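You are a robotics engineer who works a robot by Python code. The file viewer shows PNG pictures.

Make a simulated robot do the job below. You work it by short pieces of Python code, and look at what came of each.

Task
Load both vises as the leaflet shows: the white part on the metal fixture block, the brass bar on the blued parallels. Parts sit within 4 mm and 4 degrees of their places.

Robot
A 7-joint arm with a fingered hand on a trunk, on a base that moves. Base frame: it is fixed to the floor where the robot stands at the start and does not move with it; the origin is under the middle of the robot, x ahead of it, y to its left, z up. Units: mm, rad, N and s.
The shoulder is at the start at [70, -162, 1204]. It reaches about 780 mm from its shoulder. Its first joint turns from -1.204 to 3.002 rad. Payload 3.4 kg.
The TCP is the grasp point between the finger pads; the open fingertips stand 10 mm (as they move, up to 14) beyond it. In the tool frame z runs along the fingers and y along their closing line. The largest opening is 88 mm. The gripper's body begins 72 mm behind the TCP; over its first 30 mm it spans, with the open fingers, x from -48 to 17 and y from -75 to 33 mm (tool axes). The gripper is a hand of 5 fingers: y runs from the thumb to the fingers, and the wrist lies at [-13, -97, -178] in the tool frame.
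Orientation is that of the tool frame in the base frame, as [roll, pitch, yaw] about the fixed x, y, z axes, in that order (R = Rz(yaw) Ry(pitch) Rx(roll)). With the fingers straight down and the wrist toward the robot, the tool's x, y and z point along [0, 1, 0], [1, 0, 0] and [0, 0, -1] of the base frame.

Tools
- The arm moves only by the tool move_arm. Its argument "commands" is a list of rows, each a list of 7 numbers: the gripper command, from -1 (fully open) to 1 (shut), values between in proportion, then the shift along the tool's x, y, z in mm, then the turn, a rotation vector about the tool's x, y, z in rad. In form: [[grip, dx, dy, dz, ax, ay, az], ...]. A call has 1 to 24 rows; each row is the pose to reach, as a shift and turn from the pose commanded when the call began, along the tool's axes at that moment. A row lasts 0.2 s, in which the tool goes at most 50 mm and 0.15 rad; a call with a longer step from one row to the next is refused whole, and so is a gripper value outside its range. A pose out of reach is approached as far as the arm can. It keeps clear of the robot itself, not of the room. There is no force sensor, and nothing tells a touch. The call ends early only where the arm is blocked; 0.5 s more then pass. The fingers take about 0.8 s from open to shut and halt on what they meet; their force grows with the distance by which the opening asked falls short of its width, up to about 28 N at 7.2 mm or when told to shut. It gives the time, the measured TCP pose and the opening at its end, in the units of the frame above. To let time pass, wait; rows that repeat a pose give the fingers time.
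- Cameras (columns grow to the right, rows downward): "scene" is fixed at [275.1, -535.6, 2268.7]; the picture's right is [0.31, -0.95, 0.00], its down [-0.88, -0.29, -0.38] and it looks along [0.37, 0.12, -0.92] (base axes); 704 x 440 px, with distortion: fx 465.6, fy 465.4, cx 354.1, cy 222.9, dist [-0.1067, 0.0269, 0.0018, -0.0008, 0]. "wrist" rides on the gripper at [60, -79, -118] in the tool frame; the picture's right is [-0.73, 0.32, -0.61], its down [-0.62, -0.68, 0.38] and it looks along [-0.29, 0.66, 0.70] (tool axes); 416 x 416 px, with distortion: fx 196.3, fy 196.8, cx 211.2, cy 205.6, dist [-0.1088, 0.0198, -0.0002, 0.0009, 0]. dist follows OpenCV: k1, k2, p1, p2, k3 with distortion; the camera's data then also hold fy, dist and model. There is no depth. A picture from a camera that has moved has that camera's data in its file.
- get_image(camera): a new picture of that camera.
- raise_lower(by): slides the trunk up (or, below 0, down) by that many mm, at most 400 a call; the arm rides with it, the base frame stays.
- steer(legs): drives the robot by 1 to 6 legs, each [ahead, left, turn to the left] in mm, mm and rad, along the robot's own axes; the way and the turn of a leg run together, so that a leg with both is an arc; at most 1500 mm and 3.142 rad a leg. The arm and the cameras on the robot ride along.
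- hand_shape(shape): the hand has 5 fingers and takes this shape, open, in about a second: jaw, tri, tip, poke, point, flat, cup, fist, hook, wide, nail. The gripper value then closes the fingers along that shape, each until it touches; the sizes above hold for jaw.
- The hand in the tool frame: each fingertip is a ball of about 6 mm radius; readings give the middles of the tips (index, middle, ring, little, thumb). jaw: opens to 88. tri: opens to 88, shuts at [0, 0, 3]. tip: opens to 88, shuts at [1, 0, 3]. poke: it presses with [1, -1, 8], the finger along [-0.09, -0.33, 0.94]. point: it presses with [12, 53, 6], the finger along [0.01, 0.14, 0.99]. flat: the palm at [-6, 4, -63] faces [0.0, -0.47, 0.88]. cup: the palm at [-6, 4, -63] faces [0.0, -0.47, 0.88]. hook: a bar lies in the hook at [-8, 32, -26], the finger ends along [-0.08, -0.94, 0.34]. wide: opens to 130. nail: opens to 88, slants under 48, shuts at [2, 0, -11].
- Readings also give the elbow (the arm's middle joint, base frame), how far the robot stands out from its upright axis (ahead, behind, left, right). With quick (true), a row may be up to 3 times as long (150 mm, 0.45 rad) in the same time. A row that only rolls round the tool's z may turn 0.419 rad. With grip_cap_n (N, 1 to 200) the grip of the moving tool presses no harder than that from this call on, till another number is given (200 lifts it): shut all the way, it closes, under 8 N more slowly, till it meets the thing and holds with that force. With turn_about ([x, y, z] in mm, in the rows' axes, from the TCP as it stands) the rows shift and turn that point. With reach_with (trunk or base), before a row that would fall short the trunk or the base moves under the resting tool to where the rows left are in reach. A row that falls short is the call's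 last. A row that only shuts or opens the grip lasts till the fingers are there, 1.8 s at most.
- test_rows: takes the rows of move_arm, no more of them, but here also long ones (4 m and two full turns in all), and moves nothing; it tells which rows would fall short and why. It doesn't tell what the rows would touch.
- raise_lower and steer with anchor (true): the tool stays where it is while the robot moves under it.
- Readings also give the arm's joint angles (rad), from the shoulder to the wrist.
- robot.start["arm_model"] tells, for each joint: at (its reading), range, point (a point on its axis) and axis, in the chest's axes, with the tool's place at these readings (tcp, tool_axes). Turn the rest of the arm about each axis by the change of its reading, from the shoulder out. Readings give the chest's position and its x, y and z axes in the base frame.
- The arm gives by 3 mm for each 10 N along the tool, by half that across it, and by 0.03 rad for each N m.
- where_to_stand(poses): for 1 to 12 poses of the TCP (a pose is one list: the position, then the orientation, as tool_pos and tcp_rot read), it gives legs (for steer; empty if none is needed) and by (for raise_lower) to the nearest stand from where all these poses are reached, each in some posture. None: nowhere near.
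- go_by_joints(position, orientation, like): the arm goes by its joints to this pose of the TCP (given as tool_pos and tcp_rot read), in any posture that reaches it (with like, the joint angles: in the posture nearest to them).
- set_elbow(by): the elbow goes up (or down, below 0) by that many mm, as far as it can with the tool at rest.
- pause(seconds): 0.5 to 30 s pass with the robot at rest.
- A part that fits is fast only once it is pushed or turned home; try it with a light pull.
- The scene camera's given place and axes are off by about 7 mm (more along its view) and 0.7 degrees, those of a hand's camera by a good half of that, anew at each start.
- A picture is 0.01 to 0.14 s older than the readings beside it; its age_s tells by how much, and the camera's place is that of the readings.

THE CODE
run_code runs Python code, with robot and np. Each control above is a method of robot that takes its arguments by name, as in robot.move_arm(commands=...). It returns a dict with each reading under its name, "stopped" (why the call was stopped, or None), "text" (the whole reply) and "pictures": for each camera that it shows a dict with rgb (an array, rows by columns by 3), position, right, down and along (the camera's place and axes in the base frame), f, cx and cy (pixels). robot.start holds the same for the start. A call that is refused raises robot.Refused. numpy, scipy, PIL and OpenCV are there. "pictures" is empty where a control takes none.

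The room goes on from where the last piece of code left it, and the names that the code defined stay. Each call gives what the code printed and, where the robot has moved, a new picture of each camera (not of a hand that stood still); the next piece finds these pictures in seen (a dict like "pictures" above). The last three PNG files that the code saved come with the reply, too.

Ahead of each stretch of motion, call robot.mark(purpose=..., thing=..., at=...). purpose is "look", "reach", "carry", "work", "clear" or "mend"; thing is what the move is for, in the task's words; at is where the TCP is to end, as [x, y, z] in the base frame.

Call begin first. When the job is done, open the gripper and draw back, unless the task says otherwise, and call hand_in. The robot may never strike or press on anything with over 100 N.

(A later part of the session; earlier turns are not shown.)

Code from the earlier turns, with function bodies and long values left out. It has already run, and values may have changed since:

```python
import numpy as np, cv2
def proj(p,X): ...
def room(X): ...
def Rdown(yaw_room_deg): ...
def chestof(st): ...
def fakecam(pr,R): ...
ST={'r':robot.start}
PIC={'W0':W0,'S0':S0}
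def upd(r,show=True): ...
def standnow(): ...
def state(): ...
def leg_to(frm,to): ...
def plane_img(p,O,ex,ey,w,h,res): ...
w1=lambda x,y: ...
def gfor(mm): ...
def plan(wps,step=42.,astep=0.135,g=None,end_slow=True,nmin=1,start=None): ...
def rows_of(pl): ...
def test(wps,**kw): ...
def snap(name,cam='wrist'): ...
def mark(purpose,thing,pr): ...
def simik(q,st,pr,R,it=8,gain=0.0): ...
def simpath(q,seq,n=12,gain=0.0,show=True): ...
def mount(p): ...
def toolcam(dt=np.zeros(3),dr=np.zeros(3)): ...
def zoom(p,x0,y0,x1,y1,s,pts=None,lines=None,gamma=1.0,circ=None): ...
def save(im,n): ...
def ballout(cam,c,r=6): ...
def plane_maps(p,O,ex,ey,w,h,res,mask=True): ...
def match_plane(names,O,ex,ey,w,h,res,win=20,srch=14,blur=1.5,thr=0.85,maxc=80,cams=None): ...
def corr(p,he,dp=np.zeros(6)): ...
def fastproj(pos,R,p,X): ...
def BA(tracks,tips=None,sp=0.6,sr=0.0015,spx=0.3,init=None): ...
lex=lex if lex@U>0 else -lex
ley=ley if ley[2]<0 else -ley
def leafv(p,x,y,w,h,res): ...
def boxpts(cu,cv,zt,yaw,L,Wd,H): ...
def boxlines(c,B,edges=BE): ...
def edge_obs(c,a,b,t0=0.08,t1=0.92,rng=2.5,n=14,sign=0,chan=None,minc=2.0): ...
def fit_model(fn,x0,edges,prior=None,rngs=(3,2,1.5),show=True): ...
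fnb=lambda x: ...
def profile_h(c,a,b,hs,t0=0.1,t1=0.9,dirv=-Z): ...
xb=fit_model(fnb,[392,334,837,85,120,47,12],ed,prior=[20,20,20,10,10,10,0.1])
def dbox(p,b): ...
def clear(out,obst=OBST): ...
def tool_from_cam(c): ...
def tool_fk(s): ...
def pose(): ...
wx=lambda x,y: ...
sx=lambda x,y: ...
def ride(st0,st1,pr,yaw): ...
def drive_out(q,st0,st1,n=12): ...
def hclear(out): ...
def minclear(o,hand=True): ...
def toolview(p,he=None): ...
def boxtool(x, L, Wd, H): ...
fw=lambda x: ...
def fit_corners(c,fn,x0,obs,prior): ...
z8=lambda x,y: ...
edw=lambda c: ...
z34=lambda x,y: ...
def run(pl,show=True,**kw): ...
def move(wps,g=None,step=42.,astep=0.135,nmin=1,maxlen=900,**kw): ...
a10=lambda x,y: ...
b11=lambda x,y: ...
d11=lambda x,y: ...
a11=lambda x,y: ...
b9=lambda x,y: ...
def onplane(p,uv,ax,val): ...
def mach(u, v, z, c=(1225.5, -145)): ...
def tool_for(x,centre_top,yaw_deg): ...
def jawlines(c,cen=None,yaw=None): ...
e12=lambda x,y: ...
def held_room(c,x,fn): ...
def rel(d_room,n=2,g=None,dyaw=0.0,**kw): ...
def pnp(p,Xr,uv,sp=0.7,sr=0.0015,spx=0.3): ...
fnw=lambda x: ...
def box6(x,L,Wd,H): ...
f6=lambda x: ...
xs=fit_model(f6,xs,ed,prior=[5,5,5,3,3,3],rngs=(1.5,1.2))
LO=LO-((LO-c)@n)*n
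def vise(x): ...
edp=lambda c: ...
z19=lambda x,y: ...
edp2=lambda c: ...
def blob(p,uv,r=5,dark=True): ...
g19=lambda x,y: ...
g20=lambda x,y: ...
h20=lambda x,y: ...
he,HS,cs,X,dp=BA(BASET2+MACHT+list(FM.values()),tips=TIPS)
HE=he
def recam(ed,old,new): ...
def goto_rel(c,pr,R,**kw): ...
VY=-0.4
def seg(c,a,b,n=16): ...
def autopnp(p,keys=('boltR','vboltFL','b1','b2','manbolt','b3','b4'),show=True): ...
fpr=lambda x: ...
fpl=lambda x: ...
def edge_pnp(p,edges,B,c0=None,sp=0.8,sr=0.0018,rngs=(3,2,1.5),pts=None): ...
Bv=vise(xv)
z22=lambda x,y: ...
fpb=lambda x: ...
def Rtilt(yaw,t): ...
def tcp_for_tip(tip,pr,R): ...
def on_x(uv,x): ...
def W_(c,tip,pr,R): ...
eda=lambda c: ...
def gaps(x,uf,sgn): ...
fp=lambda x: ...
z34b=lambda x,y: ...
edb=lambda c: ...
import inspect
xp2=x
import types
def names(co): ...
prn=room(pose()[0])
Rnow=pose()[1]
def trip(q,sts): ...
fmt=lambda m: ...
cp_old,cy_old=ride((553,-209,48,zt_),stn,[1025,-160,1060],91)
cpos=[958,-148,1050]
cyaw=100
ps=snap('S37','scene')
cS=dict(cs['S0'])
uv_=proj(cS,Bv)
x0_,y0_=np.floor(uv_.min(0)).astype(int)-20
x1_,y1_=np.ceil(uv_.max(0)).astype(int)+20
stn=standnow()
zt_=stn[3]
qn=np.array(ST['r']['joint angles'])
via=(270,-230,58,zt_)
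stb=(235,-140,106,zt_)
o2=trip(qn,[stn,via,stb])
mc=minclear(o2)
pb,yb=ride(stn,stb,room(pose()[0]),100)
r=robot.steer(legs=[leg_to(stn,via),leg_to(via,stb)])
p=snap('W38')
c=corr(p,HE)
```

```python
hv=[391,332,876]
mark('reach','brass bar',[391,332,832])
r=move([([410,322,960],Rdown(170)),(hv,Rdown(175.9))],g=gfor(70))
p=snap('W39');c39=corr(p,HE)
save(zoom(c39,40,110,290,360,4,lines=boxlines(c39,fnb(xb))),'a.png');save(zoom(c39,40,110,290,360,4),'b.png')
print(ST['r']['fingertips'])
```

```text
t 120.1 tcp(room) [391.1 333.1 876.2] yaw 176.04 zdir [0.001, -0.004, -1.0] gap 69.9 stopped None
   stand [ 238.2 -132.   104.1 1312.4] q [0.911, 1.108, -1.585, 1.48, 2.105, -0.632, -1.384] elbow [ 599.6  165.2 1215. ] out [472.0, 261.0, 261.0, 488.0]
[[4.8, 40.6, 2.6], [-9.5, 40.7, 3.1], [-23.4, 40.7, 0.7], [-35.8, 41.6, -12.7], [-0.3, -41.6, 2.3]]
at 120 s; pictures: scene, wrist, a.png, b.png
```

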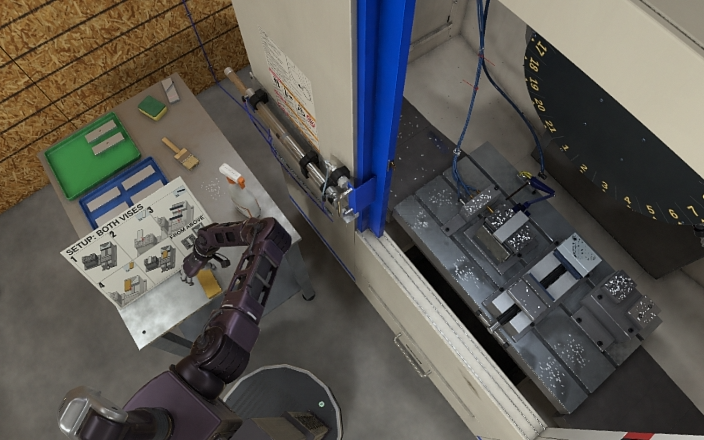

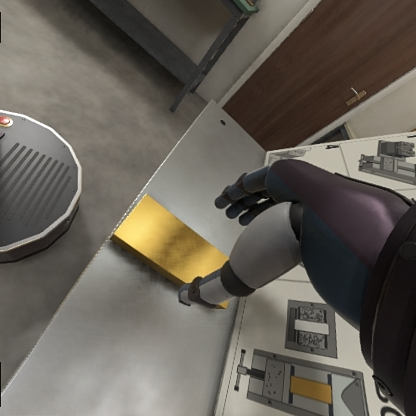

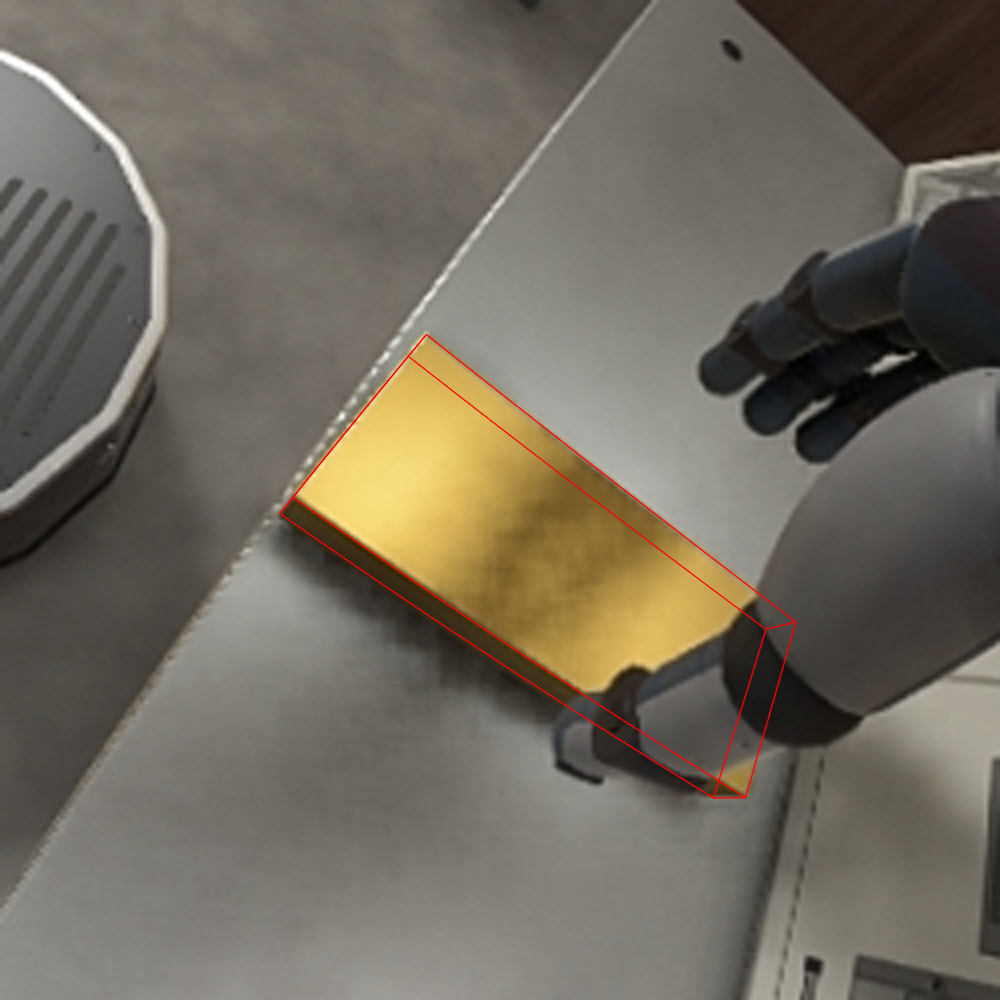

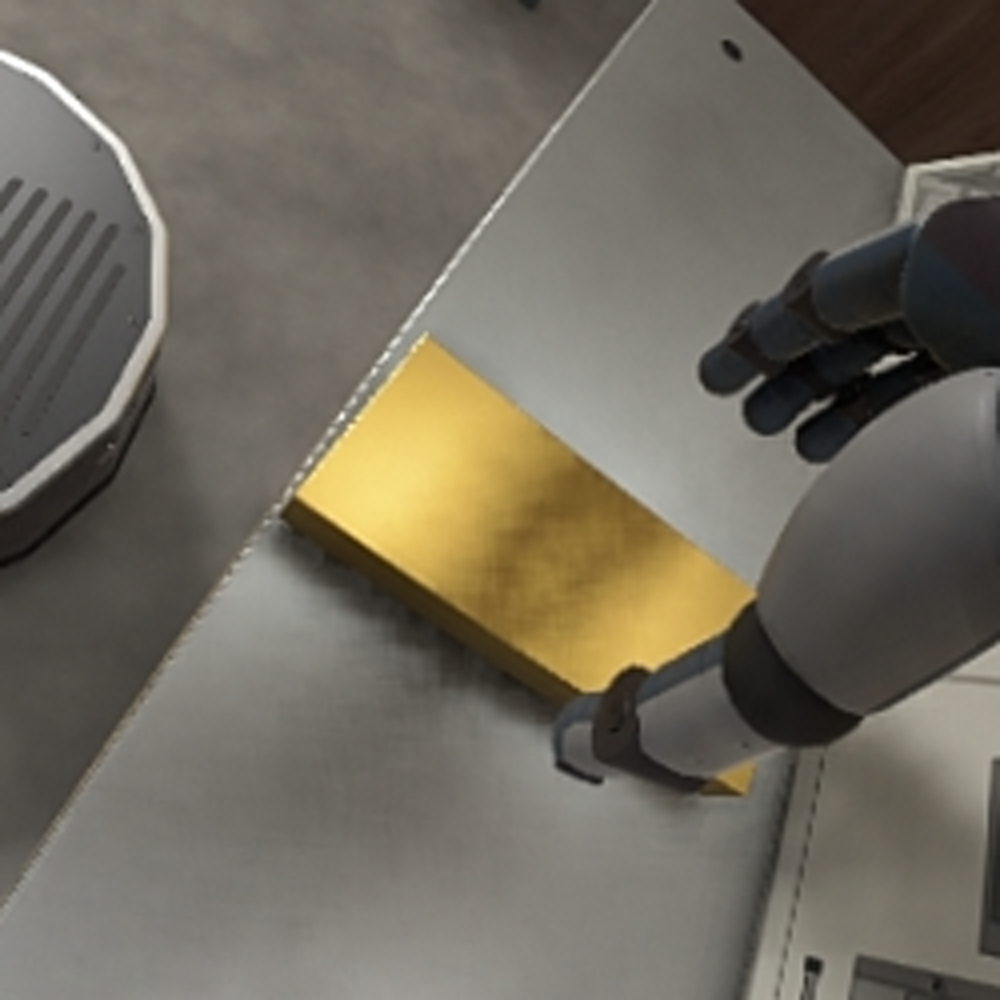

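```python
c38=corr(PIC['W38'],HE)
Bb=fnb(xb);print(np.c_[room(Bb),proj(c39,Bb)])
eb39=[(c39,3,0,{}),(c39,0,1,dict(t1=0.55)),(c39,0,1,dict(t0=0.95,t1=0.99,n=3)),(c39,2,3,dict(t0=0.15)),(c39,1,2,dict(t0=0.04,t1=0.12,n=3)),(c39,4,5,dict(t0=0.05,t1=0.55)),(c39,1,5,dict(t0=0.2,t1=0.8,n=4)),(c39,0,4,dict(t0=0.2,t1=0.8,n=4))]
eb38=[(c38,3,0,{}),(c38,0,1,{}),(c38,2,3,{}),(c38,1,2,{})]
xb2=fit_model(fnb,xb,eb39+eb38,prior=[9,9,9,9,9,9,9],rngs=(2,1.5,1.2))
save(zoom(c39,95,180,245,330,7,lines=boxlines(c39,fnb(xb2),[(0,1),(1,2),(2,3),(3,0),(4,5),(0,4),(1,5)]),gamma=0.6),'a.png')
save(zoom(c39,95,180,245,330,7,gamma=0.6),'b.png')
save(zoom(c39,225,285,385,416,7),'c.png')
```

```text
[[412.1 270.6 837.9 112.7 233.8]
 [420.7 390.9 837.9 225.9 308.9]
 [373.2 394.3 837.9 238.4 265. ]
 [364.5 274.  837.9 146.1 193.1]
 [412.1 270.6 825.9 109.5 237.9]
 [420.7 390.9 825.9 217.9 309. ]
 [373.2 394.3 825.9 231.  266.8]
 [364.5 274.  825.9 141.6 198.6]]
fit [391.39, 332.8, 835.77, 85.99, 121.8, 47.99, 16.0]
  sd [0.42, 0.35, 0.91, 0.11, 0.61, 0.29, 0.48]
  res [(3, 0, 14, -0.0), (0, 1, 14, -0.1), (0, 1, 3, 0.1), (2, 3, 14, 0.01), (1, 2, 3, 0.51), (4, 5, 11, -0.04), (1, 5, 4, -0.36), (0, 4, 4, -0.25), (3, 0, 14, 0.22), (0, 1, 14, -0.01), (2, 3, 13, 0.03), (1, 2, 14, -0.32)]
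at 120 s; pictures: a.png, b.png, c.png
```

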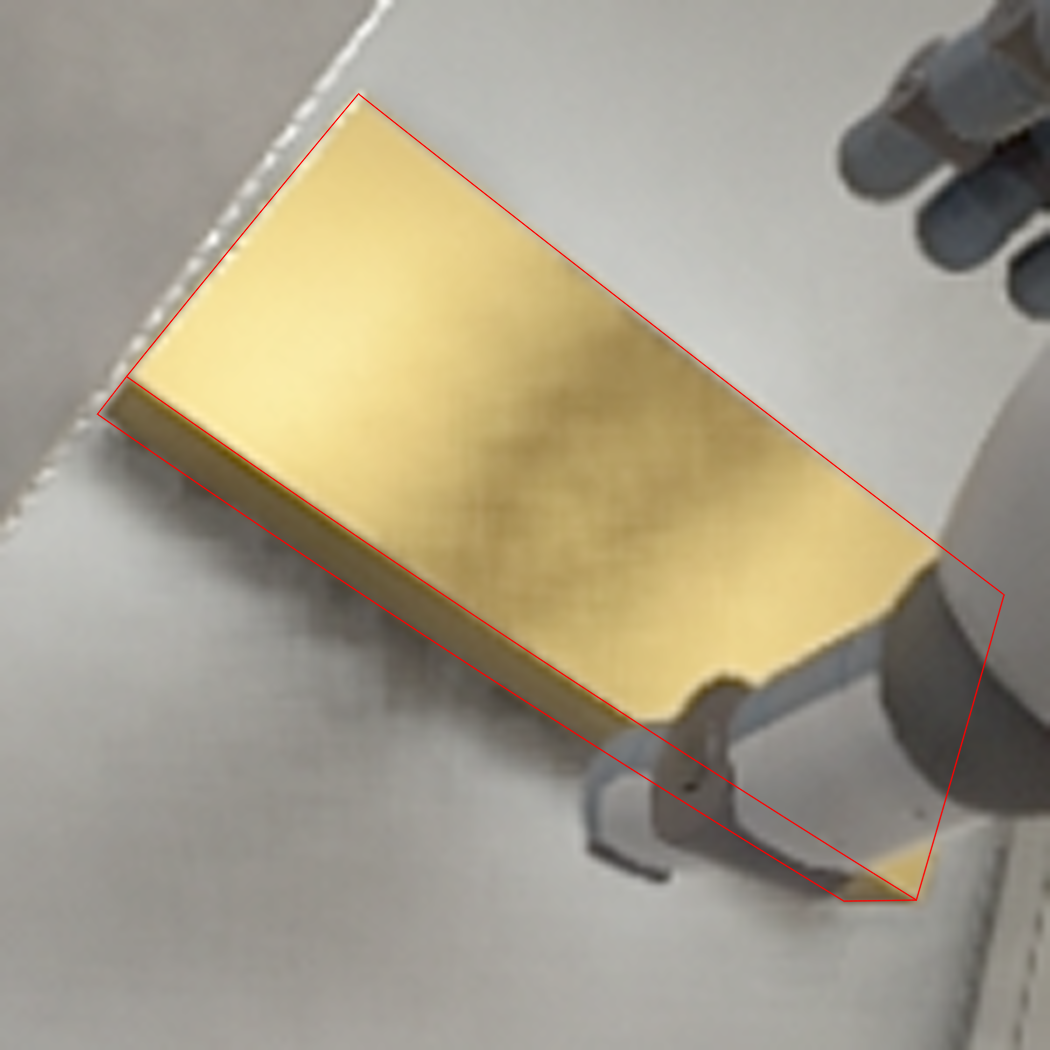

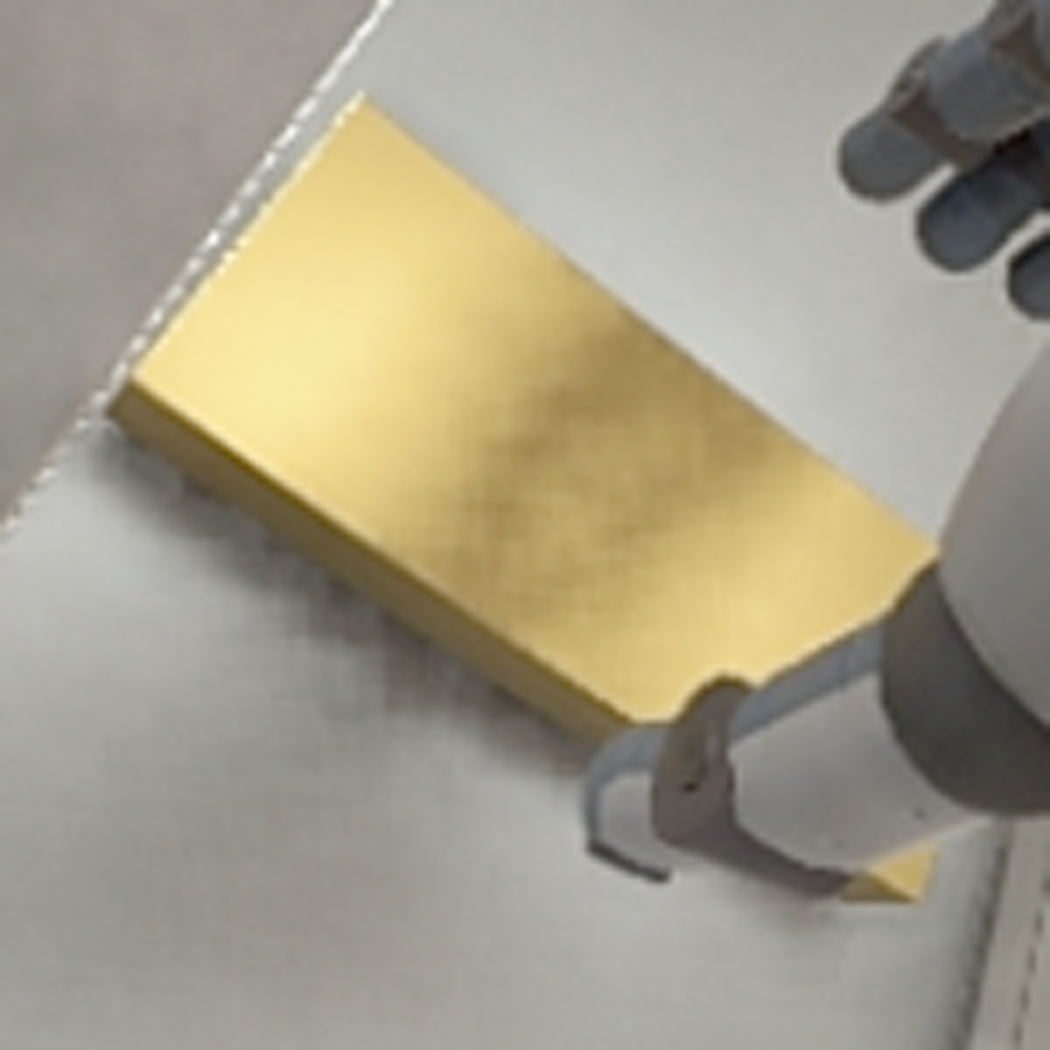

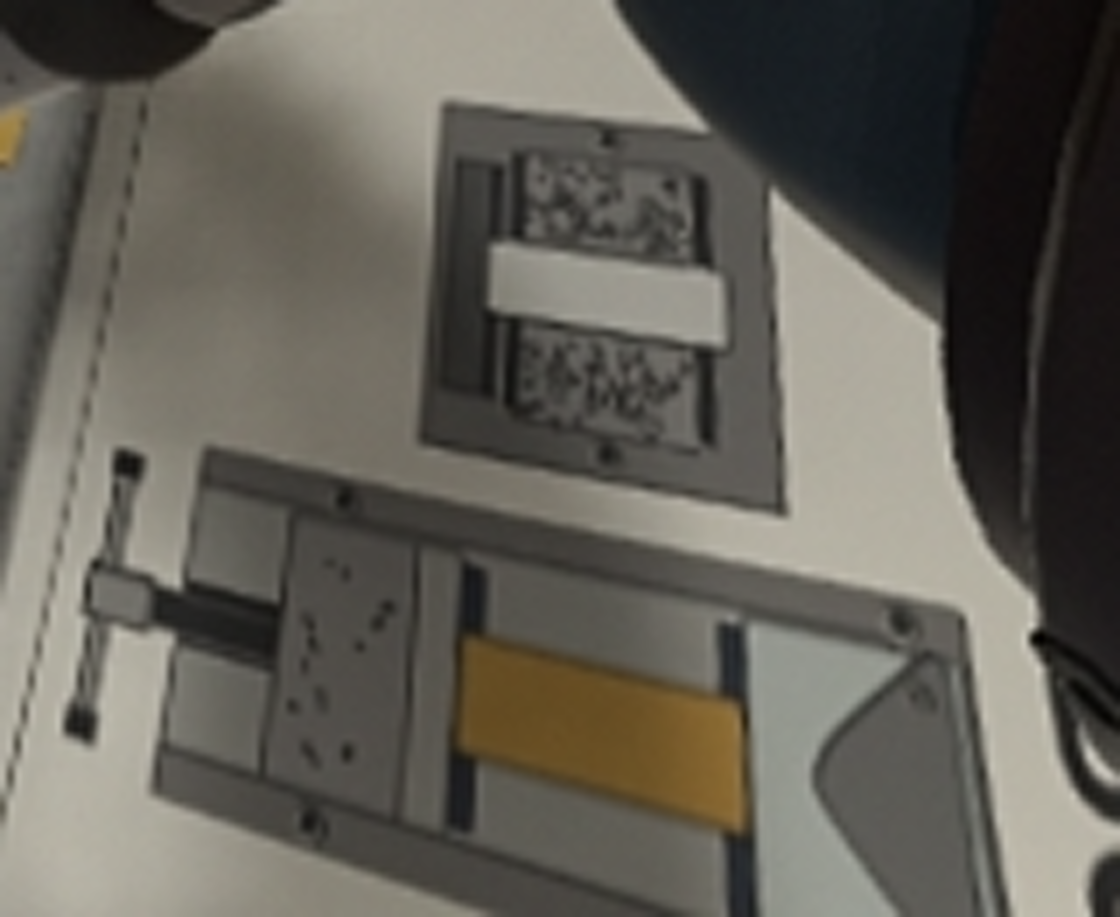

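```python
print(room(LO),room(lex),room(ley))
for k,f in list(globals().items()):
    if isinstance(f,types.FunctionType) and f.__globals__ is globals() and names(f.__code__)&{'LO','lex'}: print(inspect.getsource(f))
print(xs, room(f6(xs)) if callable(f6) else f6)
```

```text
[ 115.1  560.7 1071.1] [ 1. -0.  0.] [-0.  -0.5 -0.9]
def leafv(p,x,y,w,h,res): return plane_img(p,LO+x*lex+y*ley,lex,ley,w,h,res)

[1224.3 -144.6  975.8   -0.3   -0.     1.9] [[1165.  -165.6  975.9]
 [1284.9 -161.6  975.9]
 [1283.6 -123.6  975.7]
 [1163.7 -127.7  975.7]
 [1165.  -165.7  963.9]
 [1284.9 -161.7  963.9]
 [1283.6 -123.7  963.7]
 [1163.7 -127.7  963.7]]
at 120 s; pictures: none, as the robot has not moved
```

```python
im=leafv(c39,250,150,160,160,0.16)
save(im if im.dtype==np.uint8 else im.astype(np.uint8),'a.png')
```

```text
at 120 s; pictures: a.png
```

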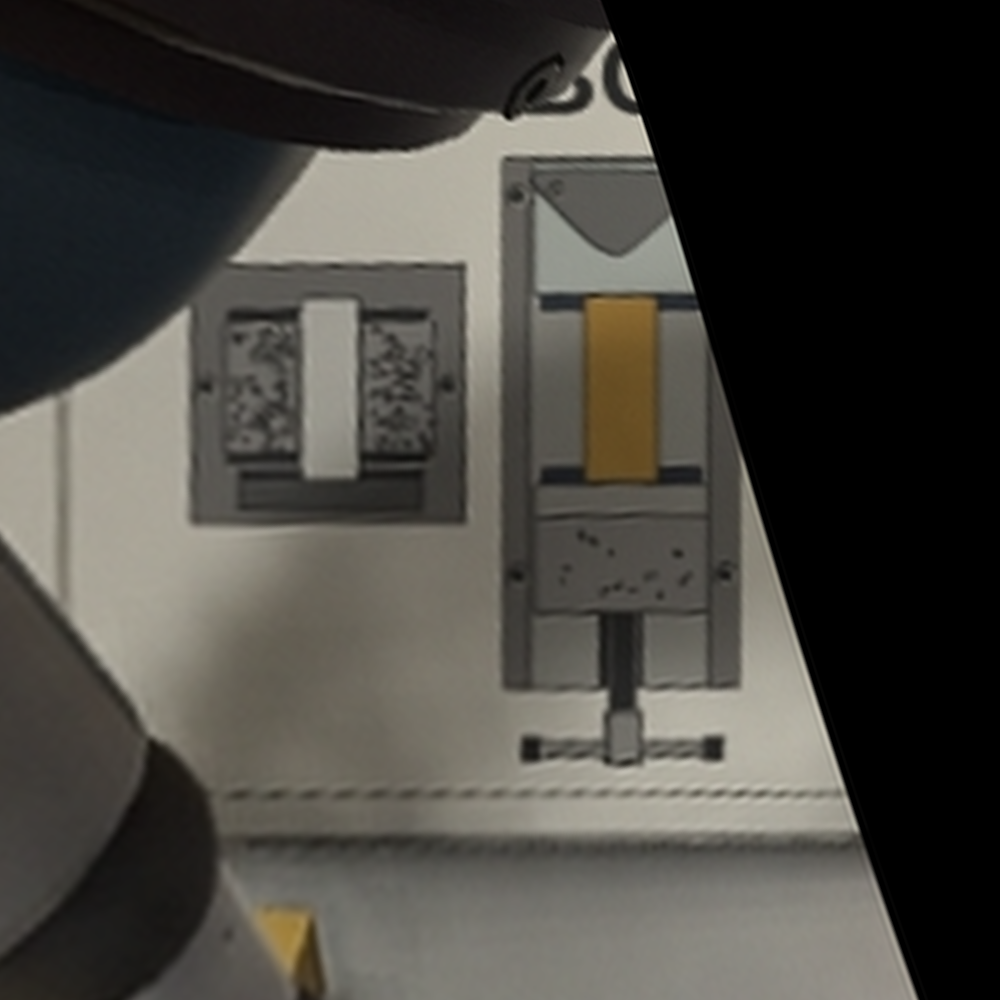

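```python
gp=[389.9,331.8,832.0]
mark('reach','brass bar',gp)
r=move([(gp,Rdown(176.0))],step=22)
assert np.linalg.norm(room(pose()[0])-gp)<3
r=robot.move_arm(commands=[[1,0,0,0,0,0,0]],grip_cap_n=200);ST['g']=1.0;upd(r)
print(r['fingertips'])
p=snap('W40');c40=corr(p,HE)
save(zoom(c40,90,150,320,380,4,lines=boxlines(c40,fnb(xb2))),'a.png')
```

```text
t 121.4 tcp(room) [390.5 331.2 830.4] yaw 175.92 zdir [0.002, -0.003, -1.0] gap 69.9 stopped None
   stand [ 238.2 -132.2  104.1 1312.4] q [0.796, 1.014, -1.529, 1.326, 2.166, -0.618, -1.52] elbow [ 583.6  165.  1181.7] out [470.0, 261.0, 261.0, 473.0]
t 123.1 tcp(room) [391.3 330.9 830.5] yaw 176.08 zdir [0.003, -0.001, -1.0] gap 35.4 stopped None
   stand [ 238.4 -132.3  104.1 1312.4] q [0.796, 1.016, -1.529, 1.326, 2.164, -0.62, -1.522] elbow [ 584.5  165.1 1183.1] out [470.0, 261.0, 261.0, 473.0]
[[5.0, 26.9, 2.6], [-10.0, 26.9, 2.8], [-22.4, 26.8, -0.5], [-36.4, 21.1, -10.5], [-0.2, -28.0, 2.5]]
at 123 s; pictures: scene, wrist, a.png
```

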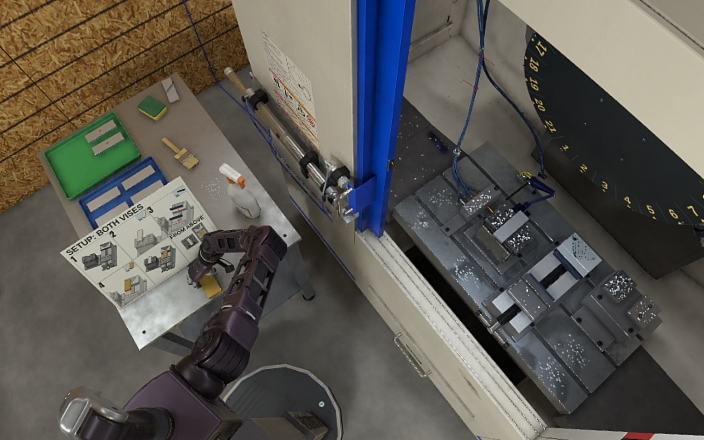

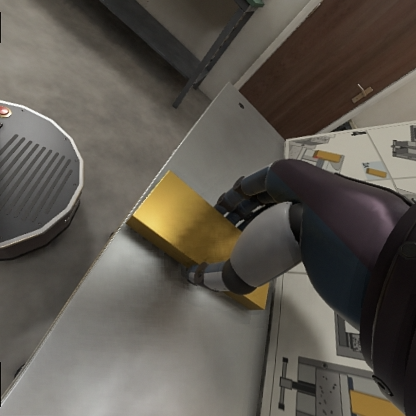

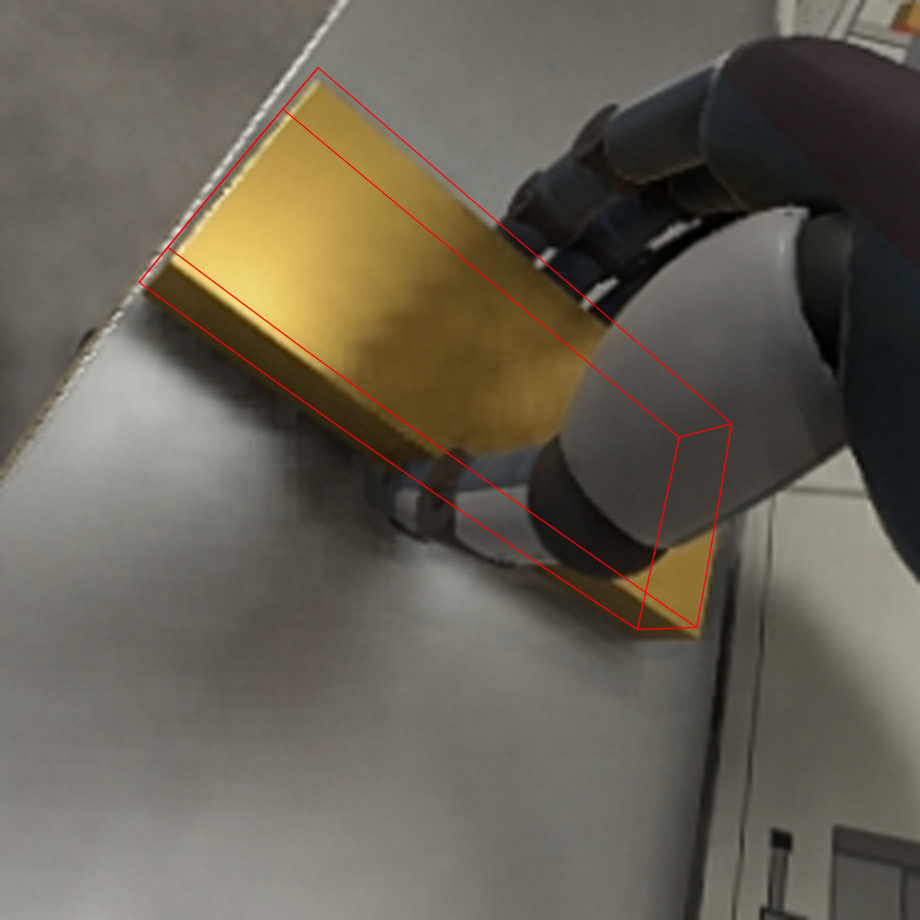

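```python
fbr=lambda x:boxtool(x[:6],x[6],x[7],x[8])
edbr=lambda c:[(c,3,0,{}),(c,0,1,dict(t0=0.04,t1=0.33)),(c,0,1,dict(t0=0.86,t1=0.97,n=5)),(c,2,3,dict(t0=0.68,t1=0.96)),(c,1,2,dict(t0=0.05,t1=0.36,n=8)),(c,4,5,dict(t0=0.04,t1=0.36,n=10)),(c,4,5,dict(t0=0.8,t1=0.96,n=5)),(c,1,5,dict(t0=0.2,t1=0.8,n=4)),(c,0,4,dict(t0=0.2,t1=0.8,n=4))]
tv=toolview(PIC['W40'])
xh0=fit_model(fbr,[-1.5,-2,-6,0,0,0,120.5,47.8,16],edbr(tv),prior=[5,5,5,3,3,3,.3,.5,.5],rngs=(3,2,1.5))
save(zoom(tv,110,150,290,330,5,lines=boxlines(tv,fbr(xh0))),'a.png')
held_room(c40,xh0,fbr);
```

```text
fit [-2.42, -1.31, -5.93, -0.43, -0.63, 0.56, 120.51, 47.7, 16.08]
  sd [0.17, 0.49, 0.58, 0.53, 0.6, 0.3, 0.3, 0.44, 0.39]
  res [(3, 0, 14, 0.03), (0, 1, 14, 0.07), (0, 1, 5, -0.13), (2, 3, 14, -0.0), (1, 2, 8, 0.07), (4, 5, 8, -0.09), (4, 5, 4, 0.68), (1, 5, 4, 0.14), (0, 4, 3, 0.31)]
held top centre [393.7 333.4 836.5] axis heading 85.53 bottom z [819.8 820.7 820.9 820.1] tool [392.2 331.  830.5]
at 123 s; pictures: a.png
```

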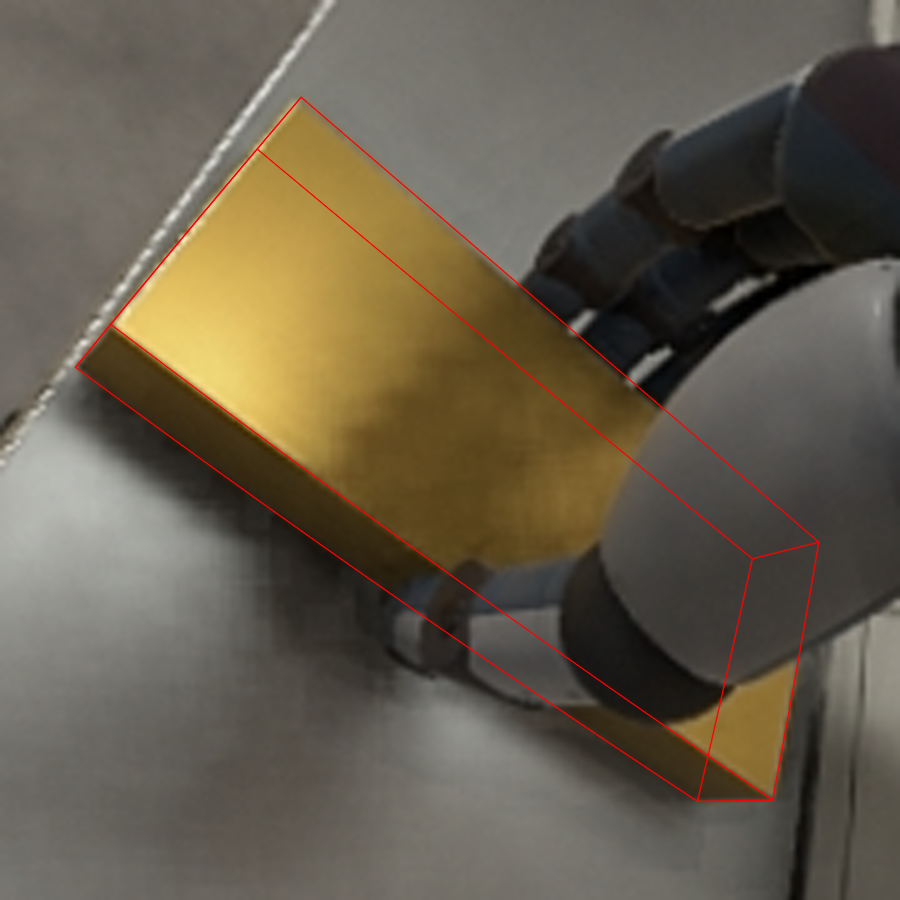

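```python
stn=standnow();zt_=stn[3];qn=np.array(ST['r']['joint angles']);prn=room(pose()[0]);Rnow=pose()[1]
for stm,via,cpm,cym in [((550,-250,48,zt_),(265,-235,58,zt_),[1035,-185,1040],100),((550,-255,48,zt_),(255,-240,58,zt_),[1045,-175,1040],102),((550,-255,48,zt_),(245,-245,58,zt_),[1055,-170,1040],105),((550,-255,46,zt_),(245,-245,58,zt_),[1055,-180,1040],105)]:
    cp,cy=ride(stm,stn,cpm,cym);print('=====',stm[:3],'carry at bench',cp,cy)
    q1,o1=simpath(qn,[(stn,prn,Rnow),(stn,prn+[0,0,40],Rnow),(stn,cp,Rdown(cy))],gain=0.03,show=False)
    o2=trip(q1,[stn,via,stm]);print('drive',fmt(minclear(o2)));hclear(o2)
    q2,o3=simpath(q1,[(stm,cpm,Rdown(cym)),(stm,[1170,-260,1035],Rdown(93)),(stm,[1222,-336,1000],Rdown(90)),(stm,[1222,-336,976],Rdown(90))],gain=0.03)
    print(fmt(minclear(o3,hand=False)))
```

```text
===== (550, -250, 48) carry at bench [ 455.1  306.5 1040. ] 156.09030706246796
drive {'bracket': 70, 'post': 115, 'postR': 69, 'bottle': 91}
   hand {'bracket': 120, 'post': 165, 'bottle': 151, 'bench': 218, 'leaf': 173, 'leaf2': 137} base {'bench': 397, 'front': 327}
   -> [1170 -260 1035] err 0.0 m 0.45 [1.0, 1.52, -1.33, 1.33, 2.28, -0.96, -1.29] elbow [ 972.  -481.4 1294.8] sh [ 716.7 -305.9 1312.4]
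   -> [1222 -336 1000] err 0.0 m 0.23 [0.9, 1.37, -1.29, 0.77, 2.46, -1.18, -1.65] elbow [ 987.1 -450.2 1263.7] sh [ 716.7 -305.9 1312.4]
   -> [1222 -336  976] err 0.0 m 0.23 [0.81, 1.31, -1.21, 0.68, 2.46, -1.18, -1.7] elbow [ 989.  -439.2 1246.6] sh [ 716.7 -305.9 1312.4]
{'bracket': 404, 'post': 346, 'postR': 68, 'bottle': 757}
===== (550, -255, 48) carry at bench [ 448.2  323.1 1040. ] 158.09030706246796
drive {'bracket': 64, 'post': 110, 'postR': 78, 'bottle': 82}
   hand {'bracket': 114, 'post': 160, 'bottle': 142, 'bench': 218, 'leaf': 156, 'leaf2': 125} base {'bench': 397, 'front': 327}
   -> [1170 -260 1035] err 0.0 m 0.45 [1.0, 1.51, -1.32, 1.34, 2.26, -0.96, -1.27] elbow [ 973.2 -484.4 1293.5] sh [ 716.7 -310.9 1312.4]
   -> [1222 -336 1000] err 0.0 m 0.24 [0.89, 1.37, -1.28, 0.78, 2.45, -1.17, -1.63] elbow [ 987.3 -454.6 1263.4] sh [ 716.7 -310.9 1312.4]
   -> [1222 -336  976] err 0.0 m 0.24 [0.8, 1.31, -1.2, 0.7, 2.45, -1.17, -1.69] elbow [ 989.2 -443.9 1246.5] sh [ 716.7 -310.9 1312.4]
{'bracket': 400, 'post': 339, 'postR': 74, 'bottle': 754}
===== (550, -255, 48) carry at bench [ 449.6  334.2 1040. ] 161.09030706246796
drive {'bracket': 57, 'post': 103, 'postR': 87, 'bottle': 73}
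   hand {'bracket': 107, 'post': 153, 'bottle': 130, 'bench': 218, 'leaf': 145, 'leaf2': 117} base {'bench': 397, 'front': 327}
   -> [1170 -260 1035] err 0.0 m 0.45 [0.99, 1.51, -1.31, 1.34, 2.26, -0.96, -1.27] elbow [ 973.2 -484.5 1293.3] sh [ 716.7 -310.9 1312.4]
   -> [1222 -336 1000] err 0.0 m 0.24 [0.89, 1.37, -1.27, 0.78, 2.44, -1.17, -1.63] elbow [ 987.2 -454.7 1263.1] sh [ 716.7 -310.9 1312.4]
   -> [1222 -336  976] err 0.0 m 0.24 [0.8, 1.31, -1.19, 0.7, 2.44, -1.18, -1.68] elbow [ 989.  -444.  1246.2] sh [ 716.7 -310.9 1312.4]
{'bracket': 400, 'post': 336, 'postR': 79, 'bottle': 756}
===== (550, -255, 46) carry at bench [ 441.7  336.  1040. ] 163.09030706246796
drive {'bracket': 59, 'post': 105, 'postR': 78, 'bottle': 75}
   hand {'bracket': 109, 'post': 155, 'bottle': 131, 'bench': 218, 'leaf': 143, 'leaf2': 116} base {'bench': 397, 'front': 327}
   -> [1170 -260 1035] err 0.0 m 0.43 [1.01, 1.46, -1.29, 1.33, 2.22, -0.98, -1.24] elbow [ 972.4 -487.4 1286.3] sh [ 714.6 -316.7 1312.4]
   -> [1222 -336 1000] err 0.0 m 0.22 [0.91, 1.32, -1.23, 0.78, 2.37, -1.19, -1.6] elbow [ 985.5 -457.6 1257.3] sh [ 714.6 -316.7 1312.4]
   -> [1222 -336  976] err 0.0 m 0.22 [0.83, 1.26, -1.16, 0.69, 2.36, -1.19, -1.66] elbow [ 987.2 -446.5 1240.7] sh [ 714.6 -316.7 1312.4]
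{'bracket': 409, 'post': 345, 'postR': 74, 'bottle': 764}
at 123 s; pictures: none, as the robot has not moved
```

```python
stm=(552,-270,48,zt_);via=(255,-245,58,zt_);cpm=[1045,-190,1040];cym=102
cp,cy=ride(stm,stn,cpm,cym);print(cp,cy)
mark('carry','brass bar',cp)
r=move([(prn+[0,0,36],Rnow)],step=14)
p=snap('W41');tv=toolview(p)
xh1=fit_model(fbr,xh0,edbr(tv),prior=[5,5,5,5,5,5,.01,.01,.01],rngs=(4,2.5,1.5))
save(zoom(tv,110,150,290,330,5,lines=boxlines(tv,fbr(xh1))),'a.png');print(r['fingertips'])
```

```text
[ 447.1  321.5 1040. ] 158.09030706246796
t 124.5 tcp(room) [391.1 331.3 868.1] yaw 175.87 zdir [0.002, -0.002, -1.0] gap 34.5 stopped None
   stand [ 240.2 -131.2  104.1 1313.4] q [0.869, 1.096, -1.546, 1.466, 2.087, -0.63, -1.386] elbow [ 600.4  159.3 1205.6] out [471.0, 261.0, 261.0, 487.0]
fit [-1.74, -1.01, -4.75, -0.59, -0.54, 2.88, 120.51, 47.7, 16.08]
  sd [0.09, 0.16, 0.25, 0.31, 0.34, 0.19, 0.01, 0.01, 0.01]
  res [(3, 0, 13, -0.01), (0, 1, 14, -0.01), (0, 1, 5, 0.09), (2, 3, 14, 0.06), (1, 2, 8, 0.02), (4, 5, 10, 0.07), (4, 5, 5, -0.12), (1, 5, 3, 0.11), (0, 4, 4, 0.07)]
[[5.0, 26.9, 2.6], [-9.6, 27.6, 4.5], [-22.4, 26.8, -0.5], [-35.2, 21.9, -10.2], [1.7, -26.8, 3.2]]
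at 124 s; pictures: scene, wrist, a.png
```

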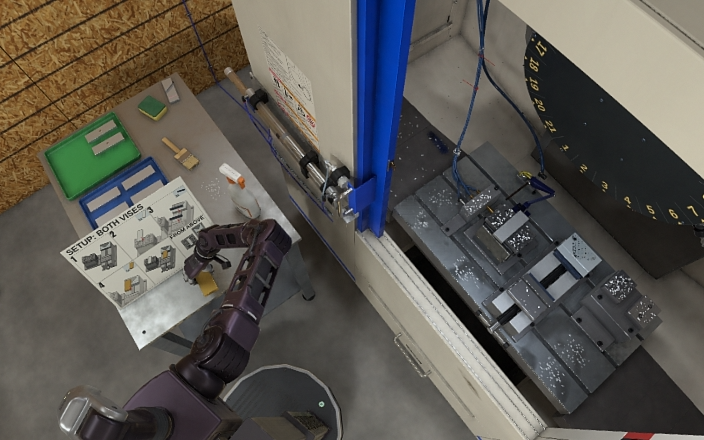

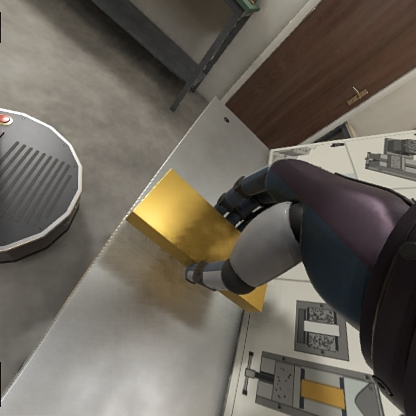

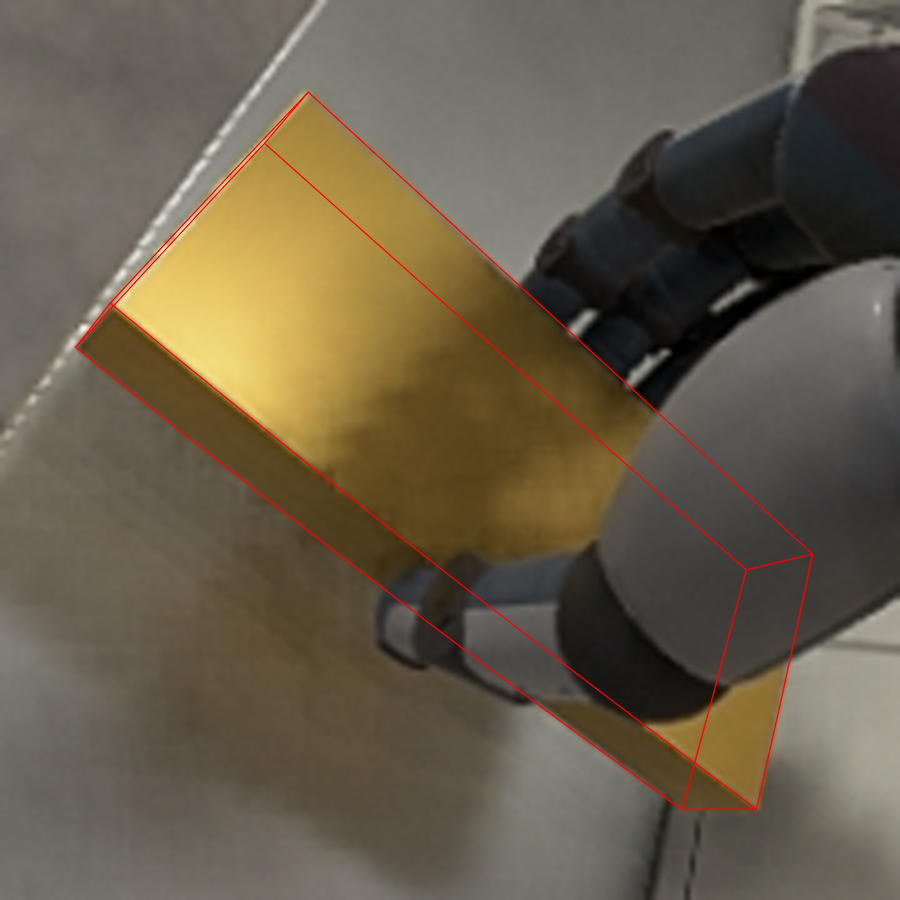

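```python
r=move([([405,326,940],Rdown(171)),(cp,Rdown(cy))],step=30,astep=0.08)
p=snap('W42');tv=toolview(p)
xh2=fit_model(fbr,xh1,edbr(tv),prior=[5,5,5,5,5,5,.01,.01,.01],rngs=(4,2.5,1.5))
save(zoom(tv,110,150,290,330,5,lines=boxlines(tv,fbr(xh2))),'a.png');print(r['fingertips'])
stn=standnow();qn=np.array(ST['r']['joint angles'])
o2=trip(qn,[stn,via,stm]);print('drive',fmt(minclear(o2)));hclear(o2);print(ride(stn,stm,room(pose()[0]),cy))
```

```text
t 127.3 tcp(room) [ 446.7  320.8 1038.8] yaw 158.28 zdir [-0.003, 0.004, -1.0] gap 34.3 stopped None
   stand [ 239.6 -130.8  104.1 1316.3] q [1.114, 1.545, -1.459, 1.934, 1.906, -0.731, -0.808] elbow [ 665.3   79.5 1299.5] out [449.0, 261.0, 261.0, 533.0]
fit [-3.09, -0.57, -4.05, -0.33, -0.83, 0.03, 120.51, 47.7, 16.08]
  sd [0.07, 0.14, 0.22, 0.31, 0.28, 0.16, 0.01, 0.01, 0.01]
  res [(3, 0, 14, -0.1), (0, 1, 14, -0.03), (0, 1, 4, 0.21), (2, 3, 14, -0.04), (1, 2, 8, -0.03), (4, 5, 10, 0.08), (4, 5, 5, -0.23), (1, 5, 3, -0.1), (0, 4, 4, 0.27)]
[[5.0, 26.9, 2.6], [-8.8, 26.6, 3.7], [-23.3, 27.2, 0.4], [-35.2, 21.9, -10.2], [-1.9, -26.4, 2.6]]
drive {'bracket': 68, 'post': 114, 'postR': 63, 'bottle': 84}
   hand {'bracket': 118, 'post': 164, 'bottle': 144, 'bench': 218, 'leaf': 157, 'leaf2': 125} base {'bench': 395, 'front': 325}
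(array([1042.3, -190.1, 1034.9]), np.float64(101.99463692627305))
at 127 s; pictures: scene, wrist, a.png
```

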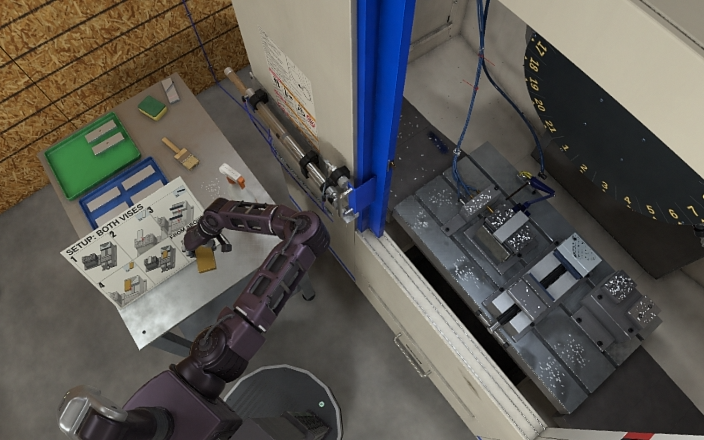

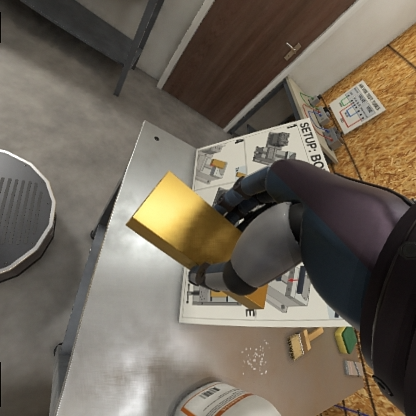

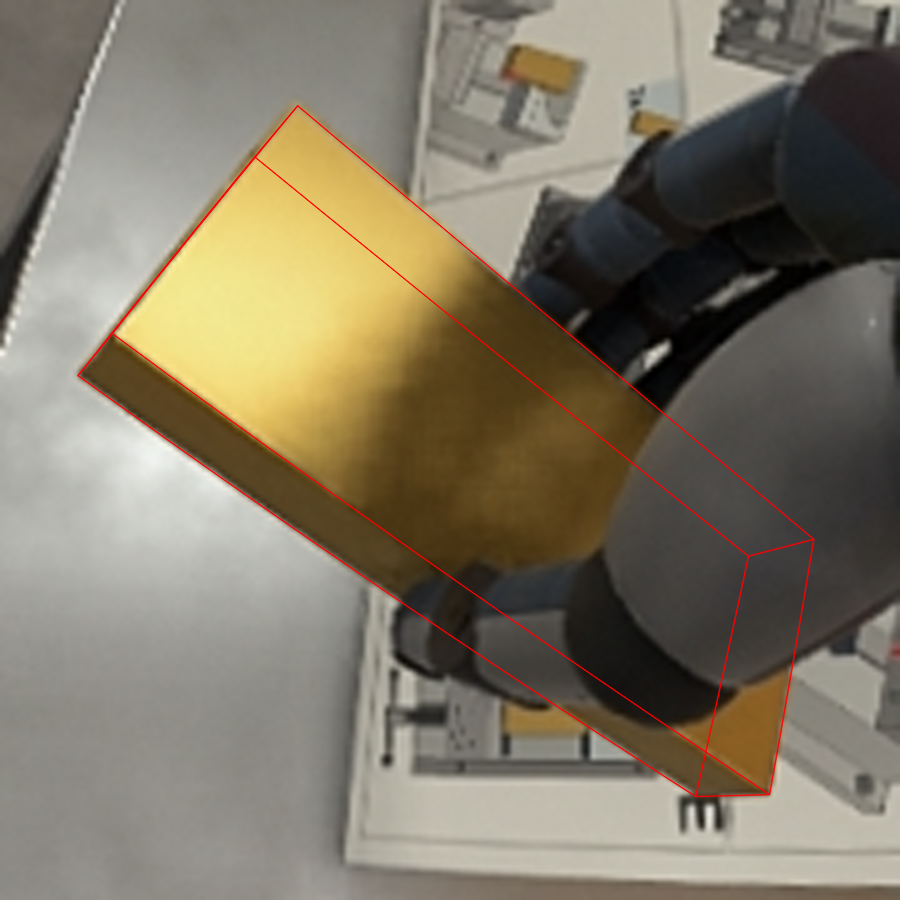

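```python
mark('carry','brass bar',[1043,-190,1039])
r=robot.steer(legs=[leg_to(stn,via),leg_to(via,stm)]);upd(r)
p=snap('W43');tv=toolview(p);print(r['fingertips'])
xh3=fit_model(fbr,xh2,edbr(tv),prior=[5,5,5,5,5,5,.01,.01,.01],rngs=(4,2.5,1.5))
save(zoom(tv,110,150,290,330,5,lines=boxlines(tv,fbr(xh3))),'a.png')
```

```text
t 132.1 tcp(room) [1033.7 -191.3 1036.8] yaw 101.91 zdir [0.002, 0.005, -1.0] gap 34.4 stopped None
   stand [ 541.  -269.1   47.7 1314.9] q [1.112, 1.543, -1.459, 1.93, 1.908, -0.73, -0.812] elbow [ 955.2 -506.4 1303.3] out [448.0, 261.0, 261.0, 533.0]
[[5.0, 26.9, 2.6], [-8.8, 26.6, 3.7], [-23.2, 27.0, -0.2], [-34.0, 20.3, -9.0], [1.0, -26.6, 3.6]]
fit [-2.56, -1.16, -5.01, -0.78, -1.63, 2.58, 120.51, 47.7, 16.08]
  sd [0.09, 0.15, 0.22, 0.3, 0.34, 0.19, 0.01, 0.01, 0.01]
  res [(3, 0, 14, -0.1), (0, 1, 14, -0.0), (0, 1, 5, 0.23), (2, 3, 14, 0.01), (1, 2, 8, 0.35), (4, 5, 10, -0.06), (4, 5, 4, 0.43), (1, 5, 4, 0.91), (0, 4, 4, 0.43)]
at 132 s; pictures: scene, wrist, a.png
```

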